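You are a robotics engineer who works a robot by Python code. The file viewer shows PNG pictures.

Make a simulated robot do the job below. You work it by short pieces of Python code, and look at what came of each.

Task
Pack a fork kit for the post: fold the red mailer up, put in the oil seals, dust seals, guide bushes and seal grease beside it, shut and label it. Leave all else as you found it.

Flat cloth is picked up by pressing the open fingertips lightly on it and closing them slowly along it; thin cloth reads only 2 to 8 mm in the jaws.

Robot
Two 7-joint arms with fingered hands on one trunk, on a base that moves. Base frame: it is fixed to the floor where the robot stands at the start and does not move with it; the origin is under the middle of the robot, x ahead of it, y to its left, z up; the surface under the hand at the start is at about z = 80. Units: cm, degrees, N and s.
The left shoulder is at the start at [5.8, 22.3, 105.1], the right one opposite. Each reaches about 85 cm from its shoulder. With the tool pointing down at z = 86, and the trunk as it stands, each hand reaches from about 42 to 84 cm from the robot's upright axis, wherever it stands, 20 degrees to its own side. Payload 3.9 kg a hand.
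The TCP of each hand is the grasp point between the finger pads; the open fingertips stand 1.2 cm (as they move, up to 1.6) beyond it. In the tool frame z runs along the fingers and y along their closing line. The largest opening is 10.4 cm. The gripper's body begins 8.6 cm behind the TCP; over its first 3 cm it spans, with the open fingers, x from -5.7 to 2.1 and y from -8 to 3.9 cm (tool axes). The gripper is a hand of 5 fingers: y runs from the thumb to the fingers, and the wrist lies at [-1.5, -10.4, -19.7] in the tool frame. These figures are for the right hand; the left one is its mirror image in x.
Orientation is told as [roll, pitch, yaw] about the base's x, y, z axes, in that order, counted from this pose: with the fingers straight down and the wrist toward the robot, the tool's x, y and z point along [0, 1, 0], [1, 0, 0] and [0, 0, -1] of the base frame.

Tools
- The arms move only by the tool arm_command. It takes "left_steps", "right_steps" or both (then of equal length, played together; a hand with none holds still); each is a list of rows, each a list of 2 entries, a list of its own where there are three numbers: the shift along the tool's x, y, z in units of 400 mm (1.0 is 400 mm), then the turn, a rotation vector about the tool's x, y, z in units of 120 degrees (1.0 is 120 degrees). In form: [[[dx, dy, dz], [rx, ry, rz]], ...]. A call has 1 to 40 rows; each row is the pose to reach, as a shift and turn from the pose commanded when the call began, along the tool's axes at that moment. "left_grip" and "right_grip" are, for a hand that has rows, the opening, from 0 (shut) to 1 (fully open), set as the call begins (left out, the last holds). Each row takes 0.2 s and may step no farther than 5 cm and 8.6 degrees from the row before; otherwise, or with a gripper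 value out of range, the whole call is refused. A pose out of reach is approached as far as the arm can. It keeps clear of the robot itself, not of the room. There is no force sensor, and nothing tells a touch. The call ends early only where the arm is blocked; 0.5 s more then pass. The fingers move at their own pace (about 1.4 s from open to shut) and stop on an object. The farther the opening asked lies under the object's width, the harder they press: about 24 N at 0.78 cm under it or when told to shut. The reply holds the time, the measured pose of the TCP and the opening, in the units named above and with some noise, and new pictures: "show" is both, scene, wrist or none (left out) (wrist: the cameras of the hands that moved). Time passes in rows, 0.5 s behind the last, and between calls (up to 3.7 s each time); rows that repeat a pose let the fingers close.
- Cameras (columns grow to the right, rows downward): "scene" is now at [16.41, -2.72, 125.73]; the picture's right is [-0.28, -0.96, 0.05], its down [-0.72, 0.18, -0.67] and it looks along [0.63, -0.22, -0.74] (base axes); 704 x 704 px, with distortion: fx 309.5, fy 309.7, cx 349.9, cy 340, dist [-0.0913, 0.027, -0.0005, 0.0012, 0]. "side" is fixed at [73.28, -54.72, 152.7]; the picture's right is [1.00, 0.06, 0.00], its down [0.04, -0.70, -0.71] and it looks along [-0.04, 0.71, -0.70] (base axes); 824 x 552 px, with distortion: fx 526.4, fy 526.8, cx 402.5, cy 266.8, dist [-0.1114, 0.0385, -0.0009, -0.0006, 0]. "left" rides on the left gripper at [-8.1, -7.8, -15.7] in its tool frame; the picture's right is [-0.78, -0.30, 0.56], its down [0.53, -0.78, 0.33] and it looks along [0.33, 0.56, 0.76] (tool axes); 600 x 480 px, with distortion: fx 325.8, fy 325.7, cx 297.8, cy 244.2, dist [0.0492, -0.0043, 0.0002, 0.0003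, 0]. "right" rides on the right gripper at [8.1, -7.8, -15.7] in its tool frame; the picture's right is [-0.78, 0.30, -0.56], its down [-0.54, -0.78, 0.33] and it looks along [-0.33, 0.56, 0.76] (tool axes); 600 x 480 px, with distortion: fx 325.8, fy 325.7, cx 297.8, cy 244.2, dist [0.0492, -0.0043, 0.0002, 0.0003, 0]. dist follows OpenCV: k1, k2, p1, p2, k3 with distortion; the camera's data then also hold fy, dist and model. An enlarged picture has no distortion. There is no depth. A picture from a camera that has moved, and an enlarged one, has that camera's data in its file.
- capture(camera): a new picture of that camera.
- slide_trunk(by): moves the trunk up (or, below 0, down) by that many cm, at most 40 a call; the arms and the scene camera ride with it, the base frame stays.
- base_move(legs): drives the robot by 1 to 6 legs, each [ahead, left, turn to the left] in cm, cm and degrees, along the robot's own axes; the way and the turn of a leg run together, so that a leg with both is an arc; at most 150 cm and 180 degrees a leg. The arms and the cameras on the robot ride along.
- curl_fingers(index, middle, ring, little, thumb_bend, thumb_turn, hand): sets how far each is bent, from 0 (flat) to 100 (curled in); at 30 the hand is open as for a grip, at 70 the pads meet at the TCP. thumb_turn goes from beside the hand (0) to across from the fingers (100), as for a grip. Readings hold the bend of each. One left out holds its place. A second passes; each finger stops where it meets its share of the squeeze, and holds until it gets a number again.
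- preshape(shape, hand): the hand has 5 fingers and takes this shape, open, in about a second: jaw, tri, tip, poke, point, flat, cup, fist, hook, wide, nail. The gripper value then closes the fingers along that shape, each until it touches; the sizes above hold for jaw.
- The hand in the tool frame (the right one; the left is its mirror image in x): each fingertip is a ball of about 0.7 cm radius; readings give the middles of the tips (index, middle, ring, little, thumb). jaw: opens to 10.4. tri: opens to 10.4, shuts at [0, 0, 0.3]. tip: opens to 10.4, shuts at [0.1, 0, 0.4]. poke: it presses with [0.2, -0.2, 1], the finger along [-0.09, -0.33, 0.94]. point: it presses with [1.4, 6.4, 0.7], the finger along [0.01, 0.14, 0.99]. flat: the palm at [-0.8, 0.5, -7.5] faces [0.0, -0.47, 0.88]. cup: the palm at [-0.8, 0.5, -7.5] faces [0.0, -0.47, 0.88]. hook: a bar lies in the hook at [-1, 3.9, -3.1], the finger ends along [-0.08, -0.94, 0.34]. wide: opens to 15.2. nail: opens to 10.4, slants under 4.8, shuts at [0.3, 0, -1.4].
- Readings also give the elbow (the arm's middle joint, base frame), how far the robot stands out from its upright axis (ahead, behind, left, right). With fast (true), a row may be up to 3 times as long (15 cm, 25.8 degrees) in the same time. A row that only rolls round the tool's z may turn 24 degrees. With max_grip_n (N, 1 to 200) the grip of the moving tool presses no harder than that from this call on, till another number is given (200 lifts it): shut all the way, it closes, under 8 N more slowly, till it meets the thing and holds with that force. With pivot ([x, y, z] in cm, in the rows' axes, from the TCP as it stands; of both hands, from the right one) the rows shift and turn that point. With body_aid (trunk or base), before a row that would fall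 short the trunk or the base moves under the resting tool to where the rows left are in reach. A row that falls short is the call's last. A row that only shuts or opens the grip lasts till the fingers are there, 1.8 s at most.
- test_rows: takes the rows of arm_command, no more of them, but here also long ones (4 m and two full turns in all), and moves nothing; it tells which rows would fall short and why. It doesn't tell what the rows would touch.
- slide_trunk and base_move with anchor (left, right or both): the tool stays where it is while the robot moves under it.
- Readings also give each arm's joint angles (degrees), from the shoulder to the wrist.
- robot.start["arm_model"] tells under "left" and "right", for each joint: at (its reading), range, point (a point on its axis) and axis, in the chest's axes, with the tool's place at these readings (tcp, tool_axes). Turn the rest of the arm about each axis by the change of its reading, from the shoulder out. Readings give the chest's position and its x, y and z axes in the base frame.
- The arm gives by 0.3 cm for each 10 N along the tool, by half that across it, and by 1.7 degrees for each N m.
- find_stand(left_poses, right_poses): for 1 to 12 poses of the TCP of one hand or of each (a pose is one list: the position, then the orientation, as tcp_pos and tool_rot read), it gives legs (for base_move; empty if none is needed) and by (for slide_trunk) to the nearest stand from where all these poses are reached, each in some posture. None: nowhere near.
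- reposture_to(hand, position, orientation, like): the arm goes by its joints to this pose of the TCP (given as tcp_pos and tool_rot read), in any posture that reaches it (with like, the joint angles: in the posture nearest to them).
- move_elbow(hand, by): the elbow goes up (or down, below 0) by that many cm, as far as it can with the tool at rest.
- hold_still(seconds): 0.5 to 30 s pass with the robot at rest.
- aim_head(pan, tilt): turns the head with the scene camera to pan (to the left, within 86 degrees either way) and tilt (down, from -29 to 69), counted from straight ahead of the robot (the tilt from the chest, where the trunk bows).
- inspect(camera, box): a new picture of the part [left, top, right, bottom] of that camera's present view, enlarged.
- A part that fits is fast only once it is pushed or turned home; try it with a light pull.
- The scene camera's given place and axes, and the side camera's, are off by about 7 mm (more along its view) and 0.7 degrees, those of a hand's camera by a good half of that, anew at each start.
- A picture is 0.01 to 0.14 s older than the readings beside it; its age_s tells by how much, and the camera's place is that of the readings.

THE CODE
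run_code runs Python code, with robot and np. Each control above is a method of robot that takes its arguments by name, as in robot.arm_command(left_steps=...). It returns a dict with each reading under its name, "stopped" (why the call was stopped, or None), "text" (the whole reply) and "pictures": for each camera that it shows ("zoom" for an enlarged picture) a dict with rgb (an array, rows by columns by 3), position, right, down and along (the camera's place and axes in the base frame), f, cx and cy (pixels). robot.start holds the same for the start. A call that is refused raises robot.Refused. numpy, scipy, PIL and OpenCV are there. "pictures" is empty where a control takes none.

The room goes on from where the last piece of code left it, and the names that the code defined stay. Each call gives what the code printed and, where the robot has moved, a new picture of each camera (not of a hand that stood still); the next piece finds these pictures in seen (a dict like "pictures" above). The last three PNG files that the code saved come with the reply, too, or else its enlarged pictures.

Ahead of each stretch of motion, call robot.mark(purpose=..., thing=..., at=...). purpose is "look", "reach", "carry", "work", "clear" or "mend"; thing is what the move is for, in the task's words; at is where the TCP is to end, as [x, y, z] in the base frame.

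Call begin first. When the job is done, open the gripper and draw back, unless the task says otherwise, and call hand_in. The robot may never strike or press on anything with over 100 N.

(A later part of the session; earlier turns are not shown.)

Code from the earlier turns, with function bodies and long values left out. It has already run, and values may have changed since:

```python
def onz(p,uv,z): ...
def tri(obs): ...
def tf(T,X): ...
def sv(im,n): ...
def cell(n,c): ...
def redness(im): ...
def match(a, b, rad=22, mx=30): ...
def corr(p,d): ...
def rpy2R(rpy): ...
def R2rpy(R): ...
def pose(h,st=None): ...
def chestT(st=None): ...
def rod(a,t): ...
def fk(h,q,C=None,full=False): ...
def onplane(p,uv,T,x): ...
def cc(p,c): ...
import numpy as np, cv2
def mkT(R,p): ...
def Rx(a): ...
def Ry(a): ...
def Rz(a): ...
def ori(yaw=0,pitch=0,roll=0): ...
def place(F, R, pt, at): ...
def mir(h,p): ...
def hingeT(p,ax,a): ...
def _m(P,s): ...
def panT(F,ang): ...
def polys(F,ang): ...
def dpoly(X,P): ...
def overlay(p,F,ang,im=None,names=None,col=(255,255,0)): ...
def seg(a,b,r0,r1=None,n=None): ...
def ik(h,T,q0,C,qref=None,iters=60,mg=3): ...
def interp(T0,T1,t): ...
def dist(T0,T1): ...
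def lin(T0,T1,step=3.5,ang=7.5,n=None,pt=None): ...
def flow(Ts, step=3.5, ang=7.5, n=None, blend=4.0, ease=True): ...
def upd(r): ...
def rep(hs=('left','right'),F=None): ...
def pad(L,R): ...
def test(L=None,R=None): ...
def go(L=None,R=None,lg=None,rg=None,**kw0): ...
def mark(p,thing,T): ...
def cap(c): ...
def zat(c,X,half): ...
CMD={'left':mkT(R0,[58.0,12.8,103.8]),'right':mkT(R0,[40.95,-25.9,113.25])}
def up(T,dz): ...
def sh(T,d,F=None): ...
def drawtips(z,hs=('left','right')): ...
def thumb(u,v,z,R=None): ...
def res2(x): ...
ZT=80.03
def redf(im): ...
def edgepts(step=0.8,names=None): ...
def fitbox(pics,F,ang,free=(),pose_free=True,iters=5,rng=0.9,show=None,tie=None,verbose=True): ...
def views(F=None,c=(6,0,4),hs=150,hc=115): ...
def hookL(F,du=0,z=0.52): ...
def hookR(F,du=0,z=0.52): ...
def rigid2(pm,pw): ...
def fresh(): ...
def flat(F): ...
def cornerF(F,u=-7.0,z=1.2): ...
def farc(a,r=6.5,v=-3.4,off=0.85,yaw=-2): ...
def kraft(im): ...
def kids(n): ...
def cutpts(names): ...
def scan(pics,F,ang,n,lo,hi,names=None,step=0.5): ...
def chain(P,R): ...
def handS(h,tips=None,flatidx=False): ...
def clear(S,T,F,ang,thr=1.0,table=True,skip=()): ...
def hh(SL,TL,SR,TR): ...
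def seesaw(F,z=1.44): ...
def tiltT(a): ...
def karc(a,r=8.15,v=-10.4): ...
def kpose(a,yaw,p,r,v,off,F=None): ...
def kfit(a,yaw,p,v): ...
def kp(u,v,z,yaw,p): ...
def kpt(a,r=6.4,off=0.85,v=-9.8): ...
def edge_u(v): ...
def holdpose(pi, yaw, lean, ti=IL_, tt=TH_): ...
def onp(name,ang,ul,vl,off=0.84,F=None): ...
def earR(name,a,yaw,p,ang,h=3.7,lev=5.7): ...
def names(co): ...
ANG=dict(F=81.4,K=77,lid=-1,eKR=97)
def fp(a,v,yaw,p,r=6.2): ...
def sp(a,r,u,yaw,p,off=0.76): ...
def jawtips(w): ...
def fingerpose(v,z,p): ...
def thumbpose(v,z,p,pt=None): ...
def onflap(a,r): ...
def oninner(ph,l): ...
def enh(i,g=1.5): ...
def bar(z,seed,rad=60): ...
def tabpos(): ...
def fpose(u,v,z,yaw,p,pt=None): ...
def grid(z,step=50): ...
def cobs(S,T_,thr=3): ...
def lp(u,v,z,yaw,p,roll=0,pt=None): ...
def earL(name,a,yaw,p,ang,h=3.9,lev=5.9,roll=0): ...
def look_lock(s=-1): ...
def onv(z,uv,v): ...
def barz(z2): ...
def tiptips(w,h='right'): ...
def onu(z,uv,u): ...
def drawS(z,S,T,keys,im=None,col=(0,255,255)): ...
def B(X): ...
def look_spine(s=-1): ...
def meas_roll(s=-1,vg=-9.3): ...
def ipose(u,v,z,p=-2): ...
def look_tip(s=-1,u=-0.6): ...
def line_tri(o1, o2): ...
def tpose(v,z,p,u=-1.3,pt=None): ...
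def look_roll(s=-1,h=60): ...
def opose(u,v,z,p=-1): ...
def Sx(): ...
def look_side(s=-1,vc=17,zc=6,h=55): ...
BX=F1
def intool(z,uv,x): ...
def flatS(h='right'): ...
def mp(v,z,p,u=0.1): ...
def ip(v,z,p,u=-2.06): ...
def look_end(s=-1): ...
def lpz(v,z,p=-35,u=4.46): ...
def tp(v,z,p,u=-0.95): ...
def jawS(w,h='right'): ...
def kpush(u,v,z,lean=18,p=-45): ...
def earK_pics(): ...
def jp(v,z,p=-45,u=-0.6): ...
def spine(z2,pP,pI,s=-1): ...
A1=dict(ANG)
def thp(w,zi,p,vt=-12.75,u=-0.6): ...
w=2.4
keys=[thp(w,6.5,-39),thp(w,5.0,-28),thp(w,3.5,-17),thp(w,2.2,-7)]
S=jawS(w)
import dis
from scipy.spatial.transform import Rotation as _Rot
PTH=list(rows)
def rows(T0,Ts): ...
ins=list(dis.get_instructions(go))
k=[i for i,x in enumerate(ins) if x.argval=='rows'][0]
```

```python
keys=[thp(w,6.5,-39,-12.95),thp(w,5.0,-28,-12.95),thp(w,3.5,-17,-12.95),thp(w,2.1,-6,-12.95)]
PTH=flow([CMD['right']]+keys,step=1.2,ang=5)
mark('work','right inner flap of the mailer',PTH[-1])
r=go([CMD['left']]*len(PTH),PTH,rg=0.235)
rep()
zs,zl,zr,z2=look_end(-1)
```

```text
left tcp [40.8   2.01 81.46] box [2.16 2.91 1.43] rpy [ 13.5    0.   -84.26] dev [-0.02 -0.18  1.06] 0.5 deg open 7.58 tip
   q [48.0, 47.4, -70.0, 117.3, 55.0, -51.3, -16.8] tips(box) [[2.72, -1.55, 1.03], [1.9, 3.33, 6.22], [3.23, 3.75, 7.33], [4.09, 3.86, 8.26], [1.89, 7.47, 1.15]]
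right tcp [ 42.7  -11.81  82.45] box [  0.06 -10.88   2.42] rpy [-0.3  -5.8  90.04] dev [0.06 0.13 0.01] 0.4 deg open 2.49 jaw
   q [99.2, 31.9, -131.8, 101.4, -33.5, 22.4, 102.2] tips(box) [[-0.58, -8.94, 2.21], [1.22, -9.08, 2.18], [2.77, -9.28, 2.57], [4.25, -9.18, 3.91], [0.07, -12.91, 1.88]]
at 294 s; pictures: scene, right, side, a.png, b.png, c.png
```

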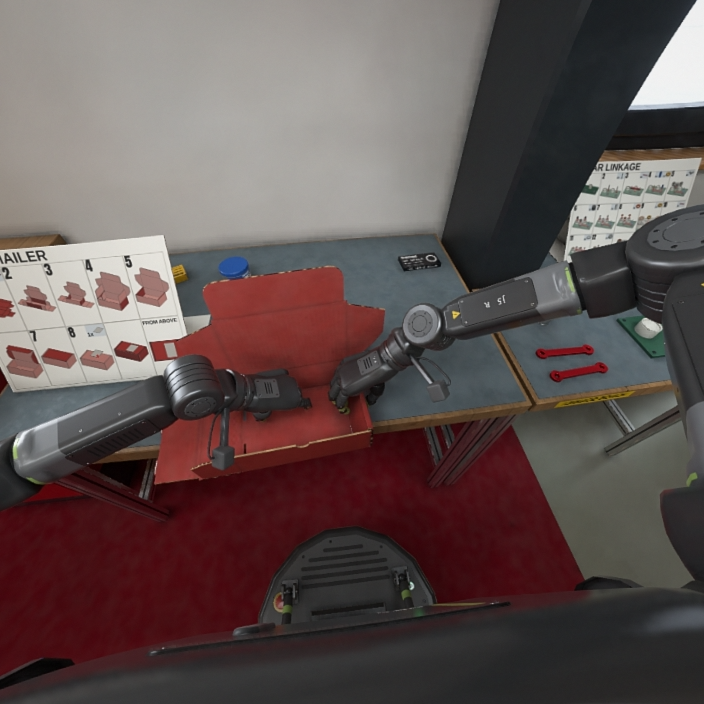

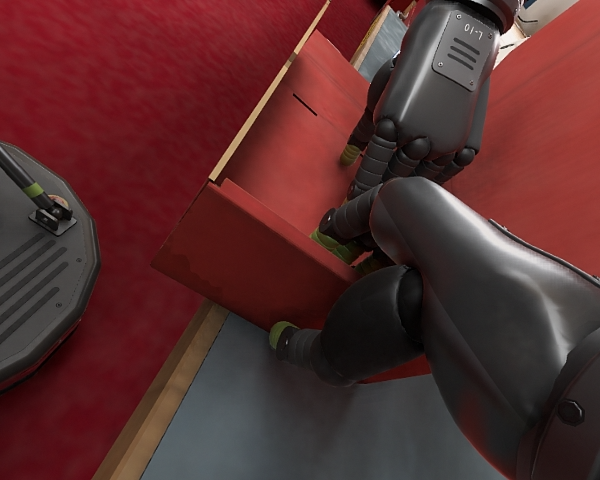

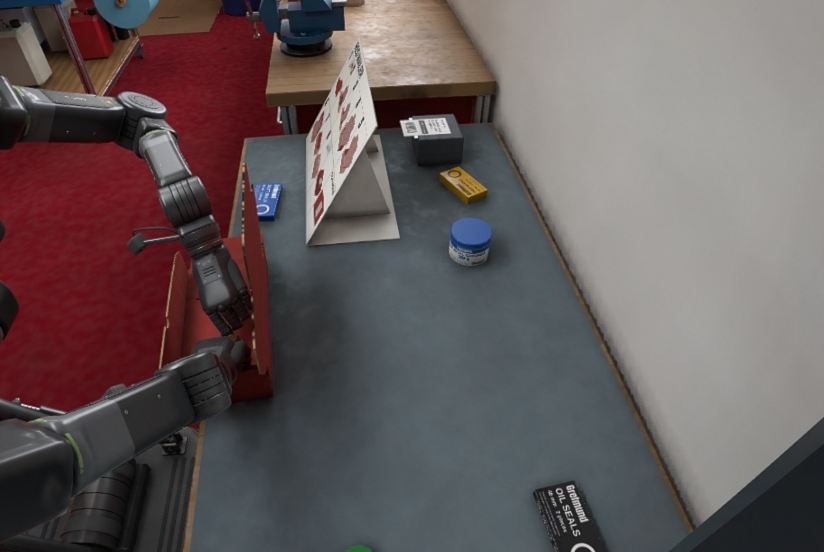

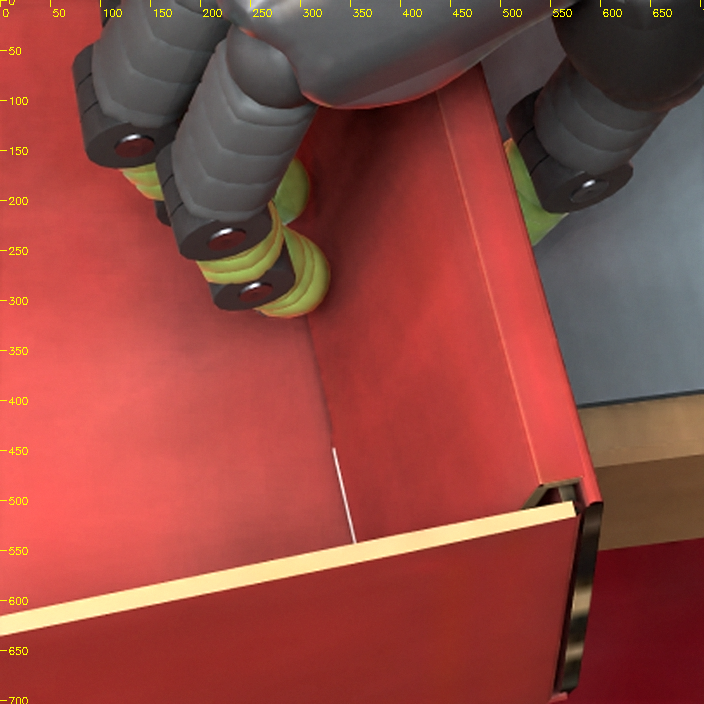

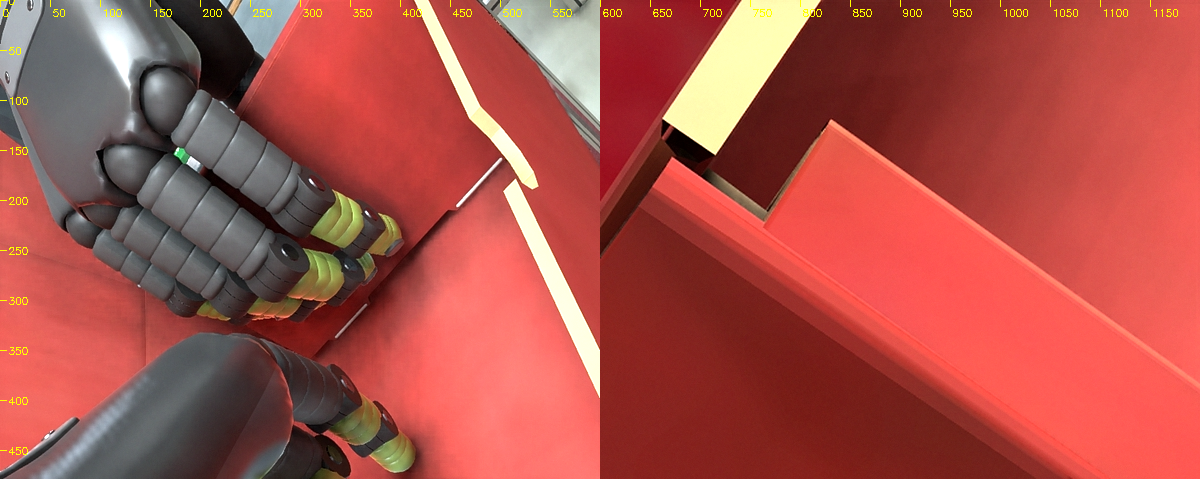

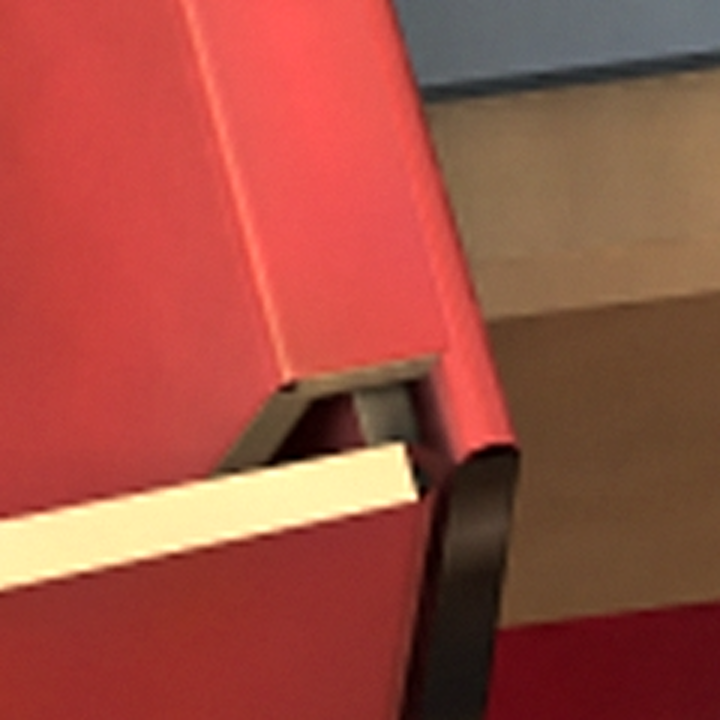

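```python
T0=CMD['right']; print(B(T0[:3,3][None]))
T1=sh(T0,[0,-0.65,-0.1])
PTH=lin(T0,T1,3)+[T1] if False else [interp(T0,T1,s) for s in (0.5,1.0,1.0)]
mark('work','right inner flap of the mailer',T1)
r=go([CMD['left']]*len(PTH),PTH,rg=0.0)
rep()
zs,zl,zr,z2=look_end(-1)
```

```text
[[  0.   -11.     2.41]]
left tcp [40.81  1.97 81.45] box [2.16 2.87 1.42] rpy [ 13.5   -0.3  -84.46] dev [-0.02 -0.22  1.05] 0.7 deg open 7.53 tip
   q [47.9, 47.6, -70.0, 117.3, 55.3, -50.8, -17.1] tips(box) [[2.64, -1.5, 1.09], [1.9, 3.32, 6.21], [3.23, 3.73, 7.32], [4.09, 3.85, 8.25], [1.91, 7.43, 1.11]]
right tcp [ 42.94 -12.64  82.18] box [  0.06 -11.74   2.15] rpy [-0.3  -5.9  90.04] dev [ 0.06 -0.09 -0.16] 0.3 deg open 1.63 jaw
   q [98.8, 33.1, -131.7, 101.3, -33.7, 23.0, 101.2] tips(box) [[-0.61, -10.67, 2.06], [1.12, -10.59, 2.13], [2.74, -10.61, 2.37], [4.26, -10.11, 3.69], [0.08, -12.81, 1.93]]
at 295 s; pictures: scene, right, side, a.png, b.png, c.png
```

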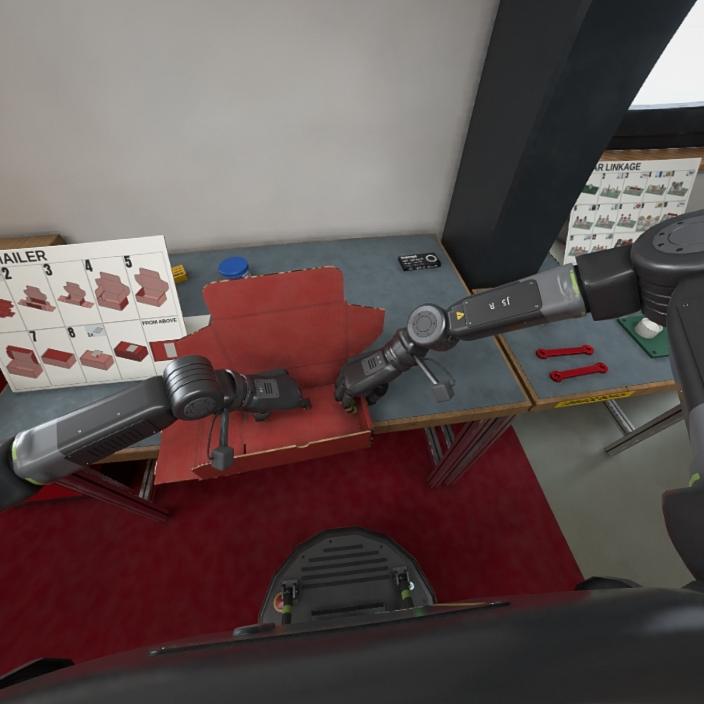

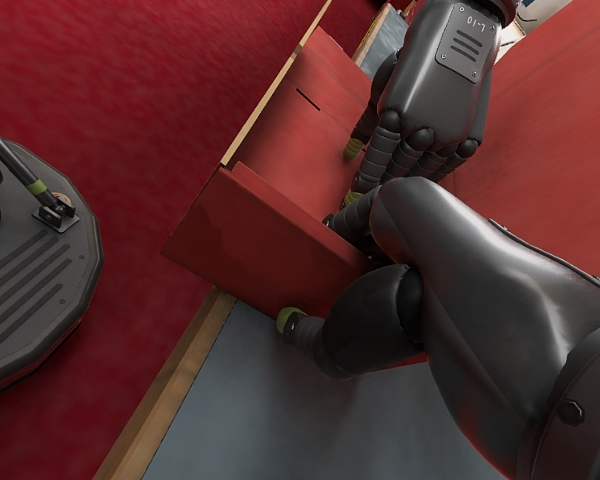

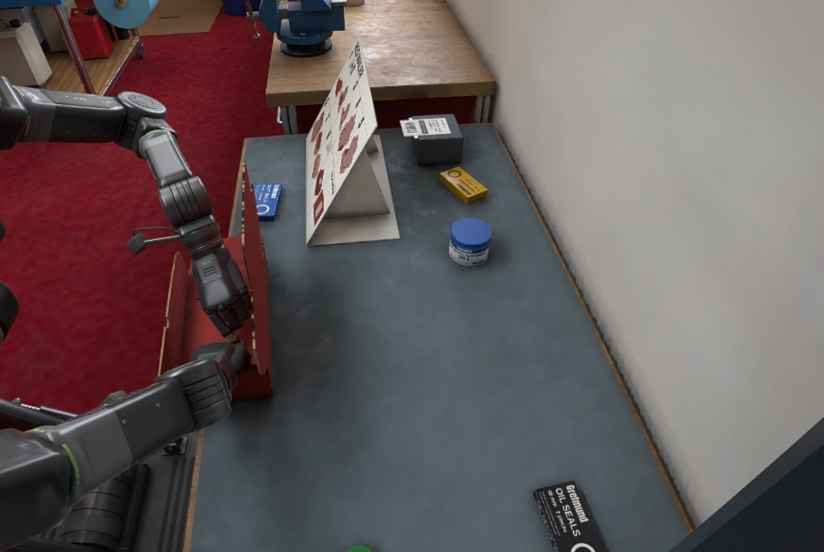

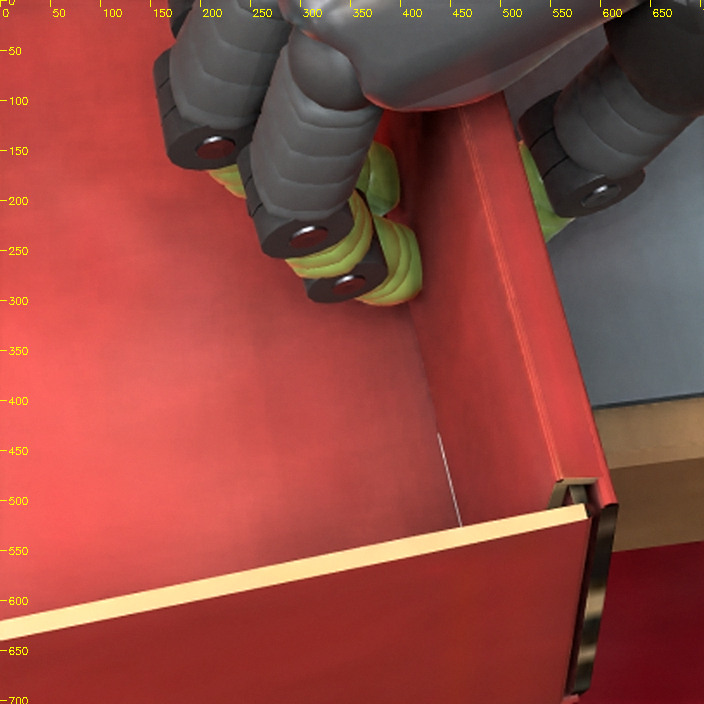

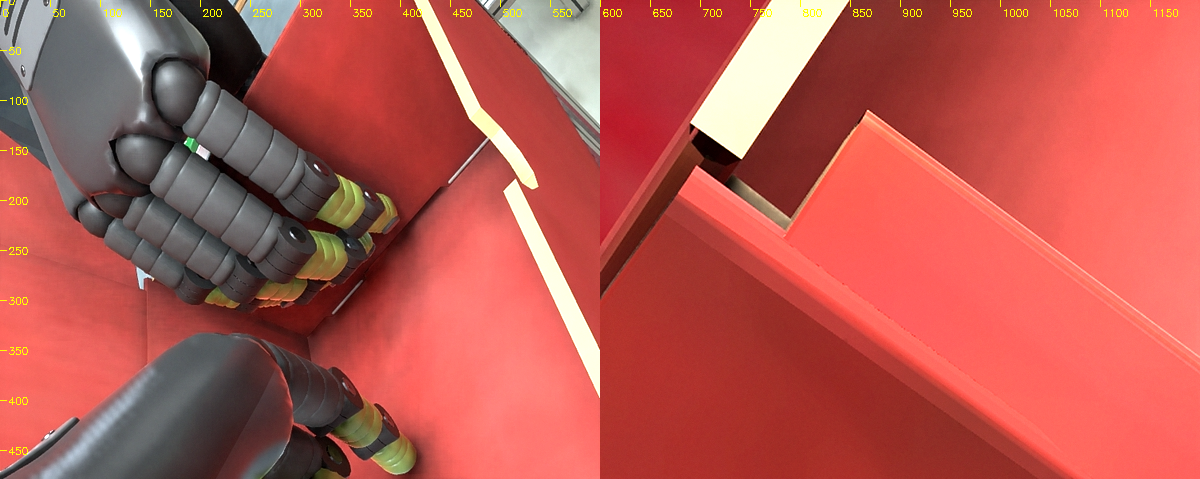

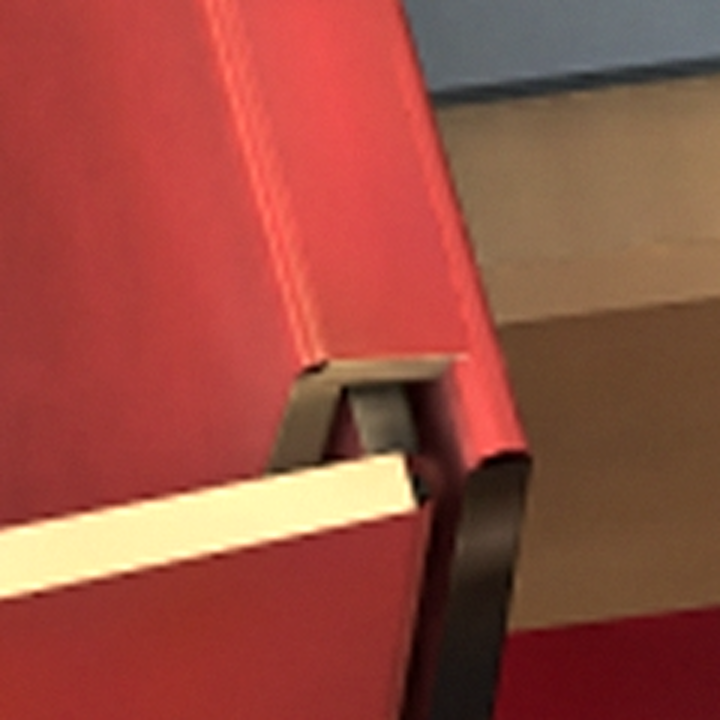

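```python
spine(z2,(465,362),(305,364),-1)
for uv in [(438,433),(461,526)]:
    print(B(onz(zs,uv,ZT+0.22)[None]) if True else None)
z1,z2b,z3=look_lock(-1)
z4=zat('scene',tf(BX,np.array([[-3.0,-11.2,0.3]]))[0],8); sv(enh(z4['rgb'],2.0),'c')
```

```text
P [ -7.39 -11.95   7.93] I [ -7.39 -11.28   8.23] beta 24.3 len 0.74
[[[ -2.76 -10.76   0.22]]]
[[[ -4.46 -10.76   0.22]]]
at 295 s; pictures: a.png, b.png, c.png
```

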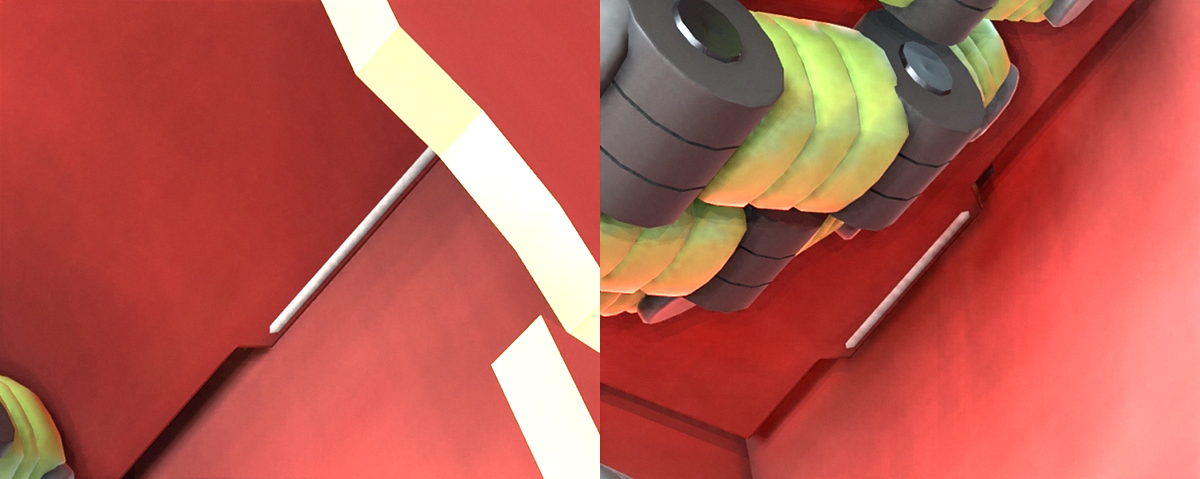

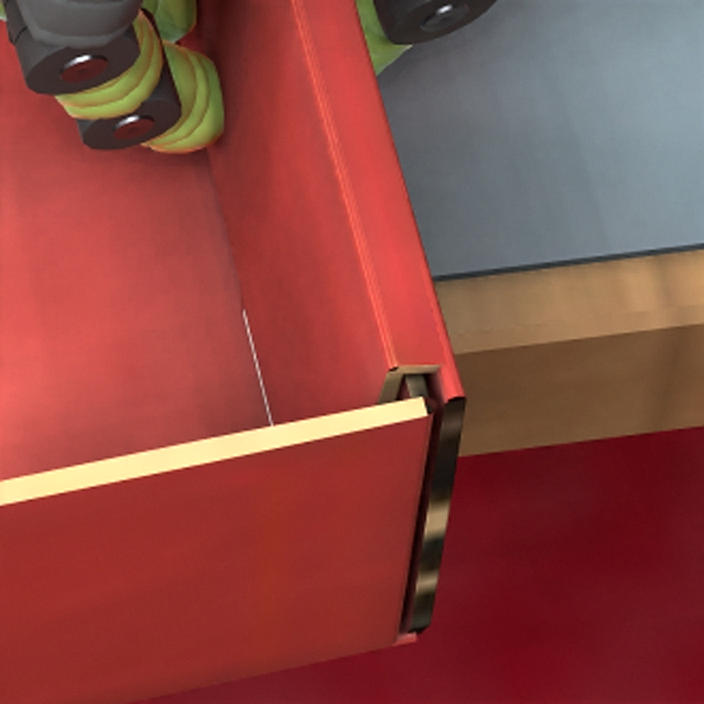

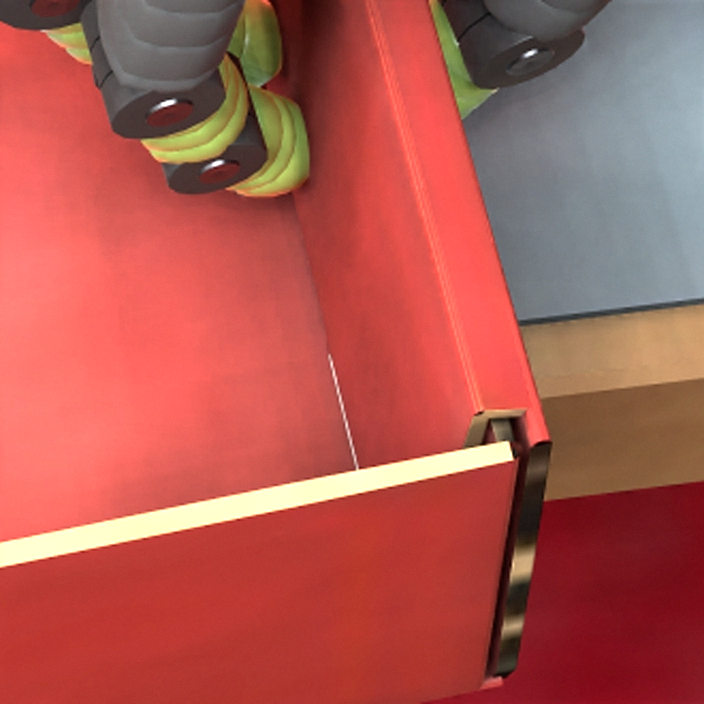

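```python
za=zat('left',tf(BX,np.array([[2.7,-11.0,0.3]]))[0],9); zb=zat('left',tf(BX,np.array([[-2.7,-11.0,0.3]]))[0],10); zc=zat('left',tf(BX,np.array([[5.5,-11.0,0.3]]))[0],12)
sv(grid(dict(rgb=np.concatenate([enh(za['rgb'],2.2),enh(zb['rgb'],2.2)],1))),'a'); sv(grid(dict(rgb=enh(zc['rgb'],2.2))),'b')
print(za['f'],B(np.array(za['position'])[None]))
```

```text
5204.8 [[-10.28   9.98  14.82]]
at 295 s; pictures: a.png, b.png
```

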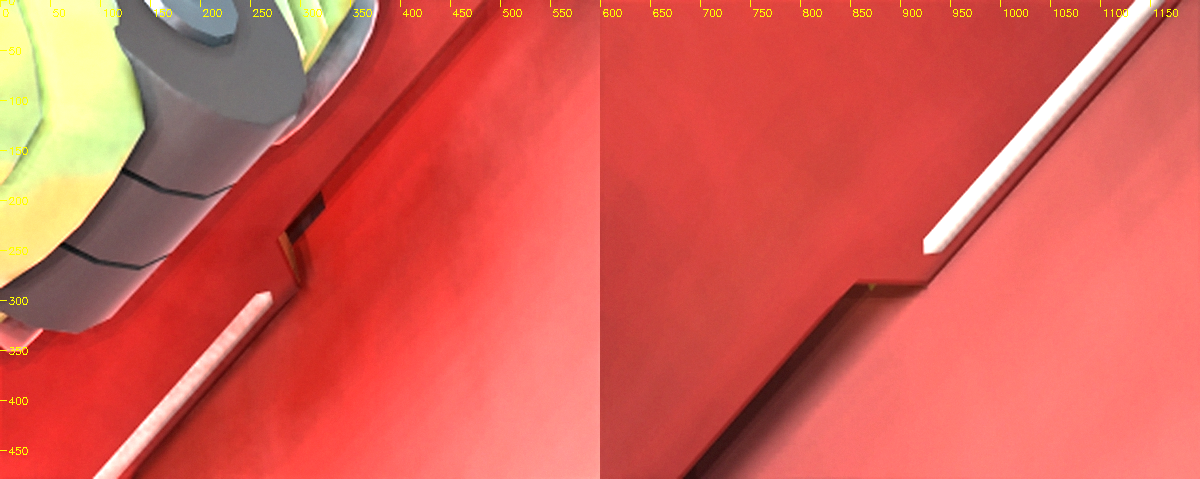

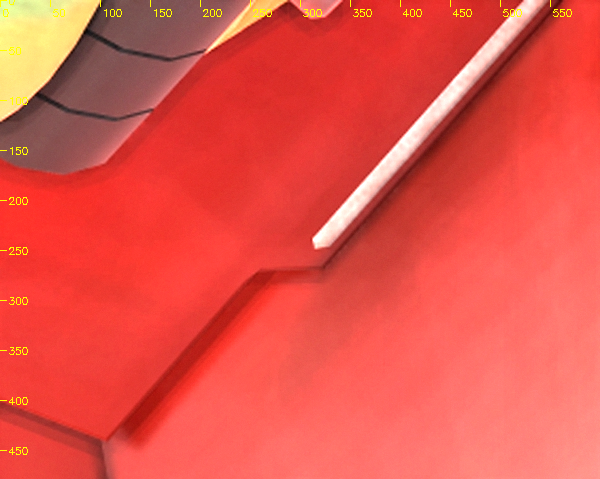

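```python
for nm,z,uv in [('slot edge',za,(324,206)),('slot edge',za,(290,243)),('tab bottom',za,(300,287)),('tab bottom',za,(135,477)),('tab bottom F',zb,(325,286)),('tab bottom F',zb,(598,0)),('slot F?',zb,(272,290)),('tabK',zc,(322,268))]:
    print(nm,B(np.array(onz(z,uv,ZT+0.22)).reshape(1,3)).round(2))
```

```text
slot edge [[  2.57 -11.23   0.22]]
slot edge [[  2.87 -11.24   0.22]]
tab bottom [[  2.88 -10.91   0.22]]
tab bottom [[  4.4  -10.89   0.22]]
tab bottom F [[ -2.64 -10.87   0.22]]
tab bottom F [[ -4.44 -10.75   0.22]]
slot F? [[ -2.38 -11.17   0.22]]
tabK [[  5.51 -10.93   0.22]]
at 295 s; pictures: none, as the robot has not moved
```

```python
T0=CMD['right']
T1=sh(T0,[0,-0.6,-0.1])
PTH=[interp(T0,T1,s) for s in (0.5,1.0)]
mark('work','right inner flap of the mailer',T1)
r=go([CMD['left']]*len(PTH),PTH)
rep()
z1,z2b,z3=look_lock(-1)
z4=zat('scene',tf(BX,np.array([[-3.0,-11.2,0.3]]))[0],8); sv(enh(z4['rgb'],2.0),'c')
```

```text
left tcp [40.79  2.04 81.43] box [2.16 2.95 1.4 ] rpy [ 13.5   -0.3  -84.36] dev [-0.02 -0.14  1.03] 0.6 deg open 7.3 tip
   q [48.0, 47.4, -70.0, 117.3, 55.2, -51.2, -17.0] tips(box) [[2.65, -1.5, 1.08], [1.9, 3.39, 6.19], [3.23, 3.81, 7.3], [4.09, 3.93, 8.23], [1.9, 7.5, 1.09]]
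right tcp [ 43.06 -12.76  82.24] box [  0.14 -11.89   2.21] rpy [-0.3  -6.1  90.24] dev [ 0.14  0.36 -0.  ] 0.4 deg open 1.01 jaw
   q [98.6, 33.8, -131.5, 101.2, -33.6, 23.6, 100.5] tips(box) [[-0.46, -10.96, 2.03], [1.23, -10.81, 2.12], [2.89, -10.73, 2.29], [4.34, -10.25, 3.75], [0.2, -12.66, 2.05]]
at 296 s; pictures: scene, right, side, a.png, b.png, c.png
```

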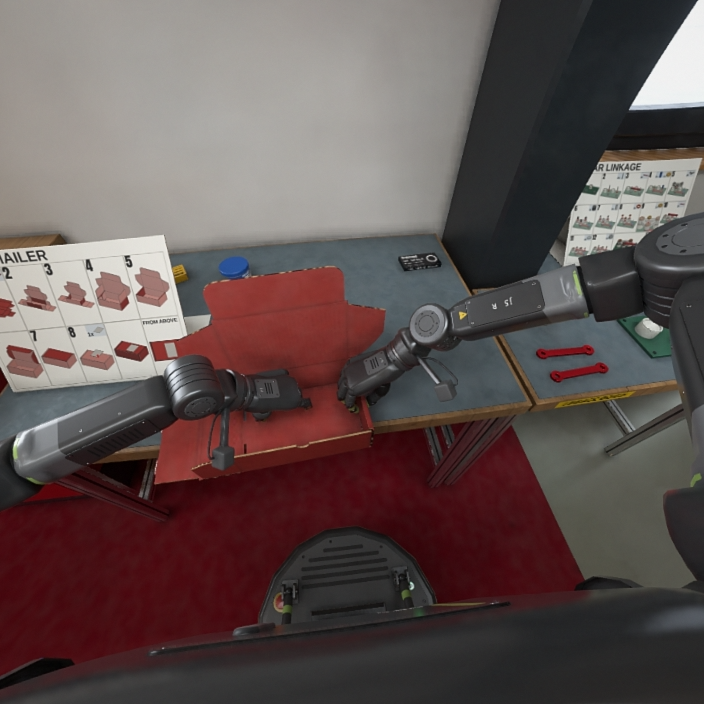

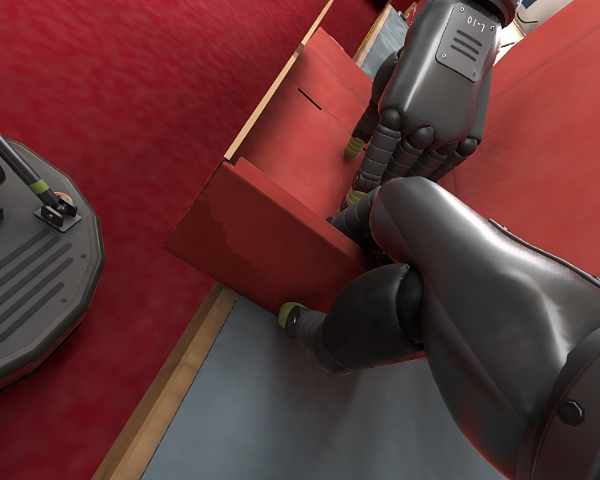

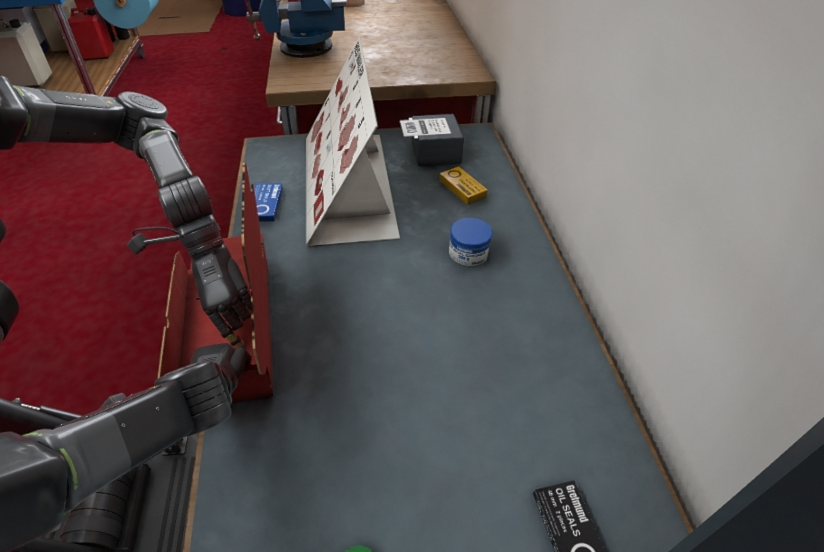

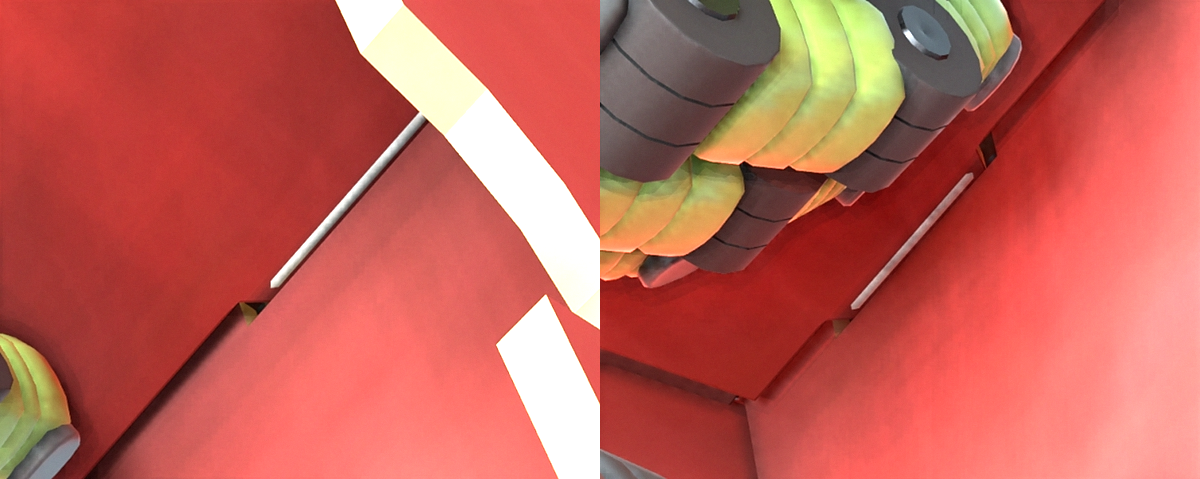

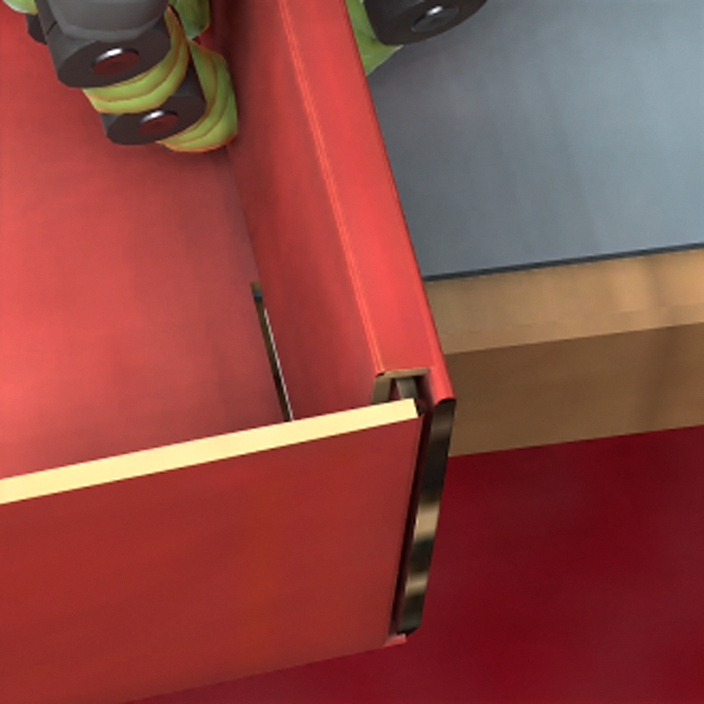

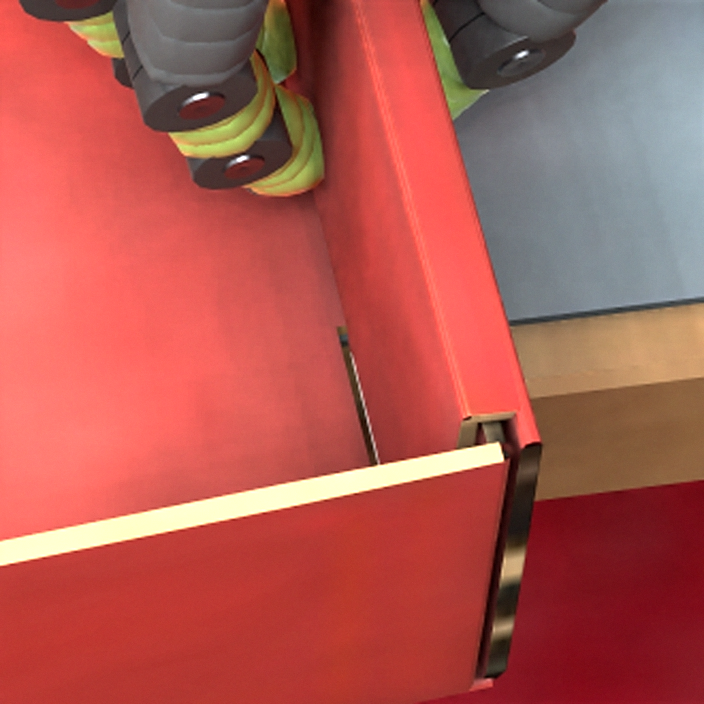

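```python
T0=CMD['right']
T1=sh(T0,[0,0.35,-0.6])
PTH=[interp(T0,T1,s) for s in (0.5,1.0)]
mark('work','right inner flap of the mailer',T1)
r=go([CMD['left']]*len(PTH),PTH)
rep()
za=zat('left',tf(BX,np.array([[2.7,-11.2,0.3]]))[0],9); zb=zat('left',tf(BX,np.array([[-2.7,-11.2,0.3]]))[0],10)
zs,zl,zr,z2=look_end(-1)
sv(grid(dict(rgb=np.concatenate([enh(za['rgb'],2.2),enh(zb['rgb'],2.2)],1))),'b')
```

```text
left tcp [40.79  1.97 81.46] box [2.14 2.88 1.43] rpy [ 13.6   -0.4  -84.36] dev [-0.04 -0.21  1.06] 0.8 deg open 7.69 tip
   q [47.9, 47.5, -70.0, 117.2, 55.2, -50.9, -17.1] tips(box) [[2.63, -1.48, 1.07], [1.87, 3.33, 6.22], [3.2, 3.75, 7.33], [4.06, 3.87, 8.26], [1.88, 7.43, 1.12]]
right tcp [ 43.12 -12.79  82.15] box [  0.19 -11.94   2.12] rpy [-0.5  -6.   90.14] dev [ 0.19 -0.03  0.51] 0.5 deg open 1.01 jaw
   q [98.4, 33.5, -131.5, 101.1, -33.7, 23.1, 100.6] tips(box) [[-0.41, -11.0, 1.93], [1.23, -10.88, 1.96], [2.92, -10.77, 2.35], [4.38, -10.3, 3.68], [0.16, -12.84, 1.88]]
at 297 s; pictures: scene, left, side, a.png, c.png, b.png
```

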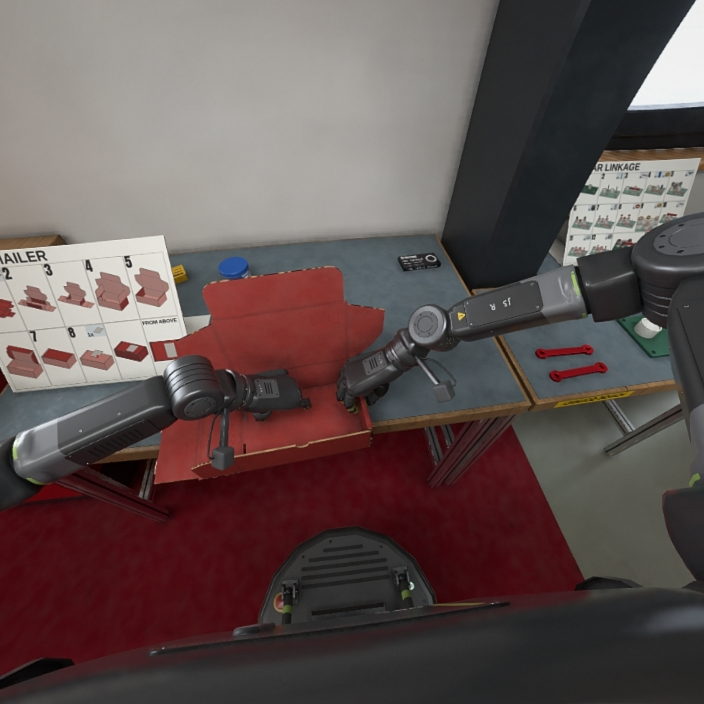

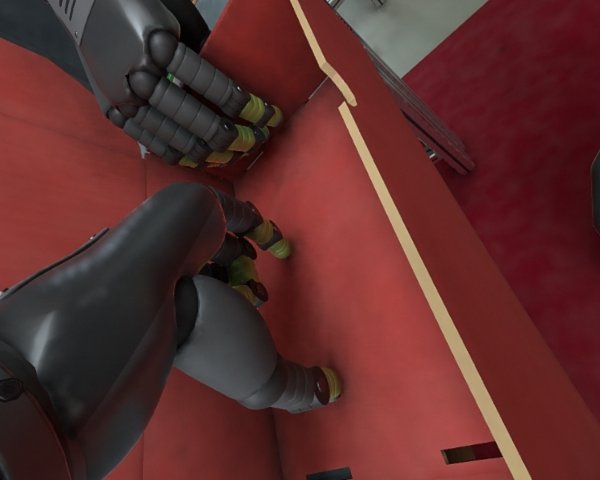

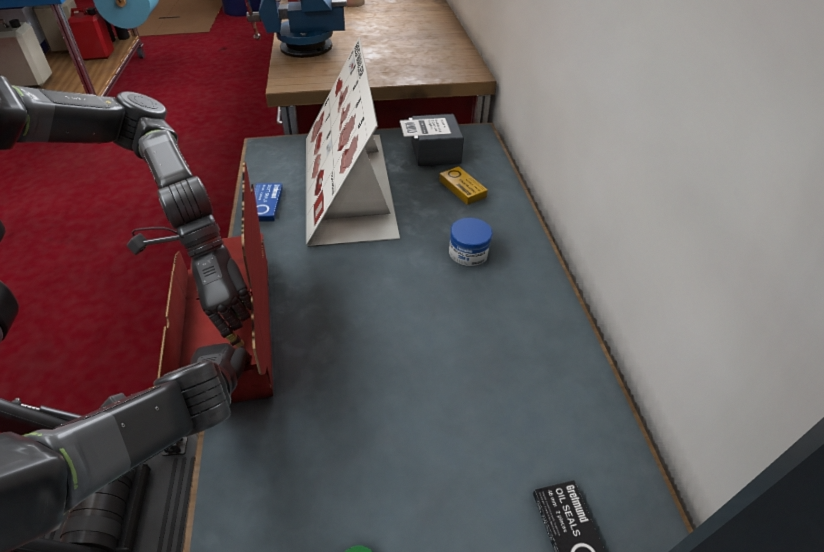

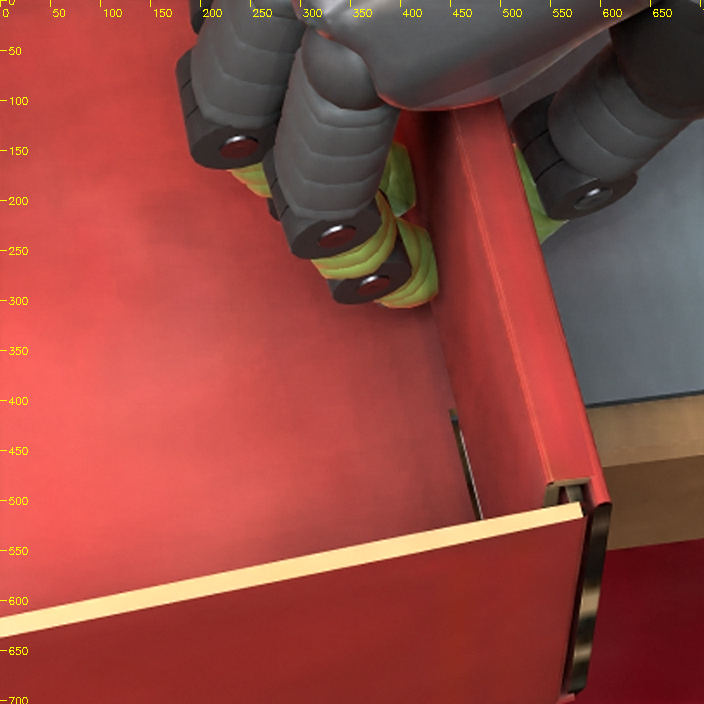

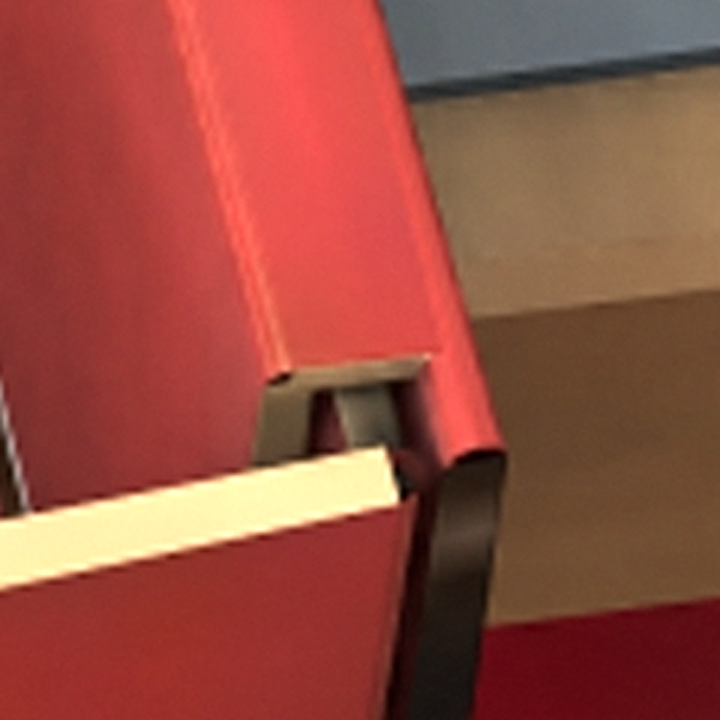

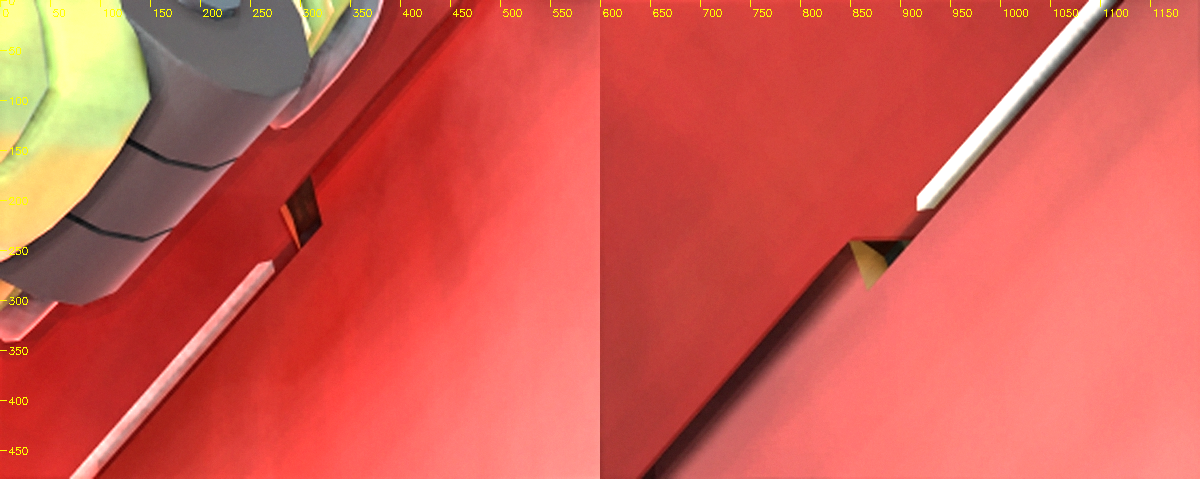

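```python
T0=CMD['right']
T1=tp(-11.6,2.9,-6,0.0)
PTH=[interp(T0,T1,s) for s in (0.4,1.0)]
mark('clear','right side wall of the mailer',T1)
r=go([CMD['left']]*len(PTH),PTH,rg=0.33)
rep()
za=zat('left',tf(BX,np.array([[2.7,-11.2,0.3]]))[0],12); zb=zat('left',tf(BX,np.array([[-2.7,-11.2,0.3]]))[0],10)
zs,zl,zr,z2=look_end(-1)
sv(grid(dict(rgb=np.concatenate([enh(za['rgb'],2.2),enh(zb['rgb'],2.2)],1))),'b')
```

```text
left tcp [40.79  1.98 81.45] box [2.14 2.89 1.42] rpy [ 13.5   -0.3  -84.36] dev [-0.03 -0.2   1.05] 0.6 deg open 7.67 tip
   q [48.0, 47.5, -70.0, 117.3, 55.2, -51.0, -17.0] tips(box) [[2.63, -1.47, 1.06], [1.88, 3.33, 6.21], [3.21, 3.75, 7.32], [4.07, 3.87, 8.25], [1.88, 7.44, 1.11]]
right tcp [ 42.69 -12.44  82.95] box [ -0.12 -11.48   2.92] rpy [-0.2  -5.9  89.94] dev [-0.12  0.12  0.02] 0.2 deg open 1.76 jaw
   q [99.9, 33.0, -132.0, 102.1, -33.4, 22.9, 101.8] tips(box) [[-0.8, -10.14, 2.68], [0.98, -10.15, 2.78], [2.7, -10.03, 3.05], [4.04, -9.47, 4.41], [-0.23, -12.92, 2.58]]
at 298 s; pictures: scene, right, side, a.png, c.png, b.png
```

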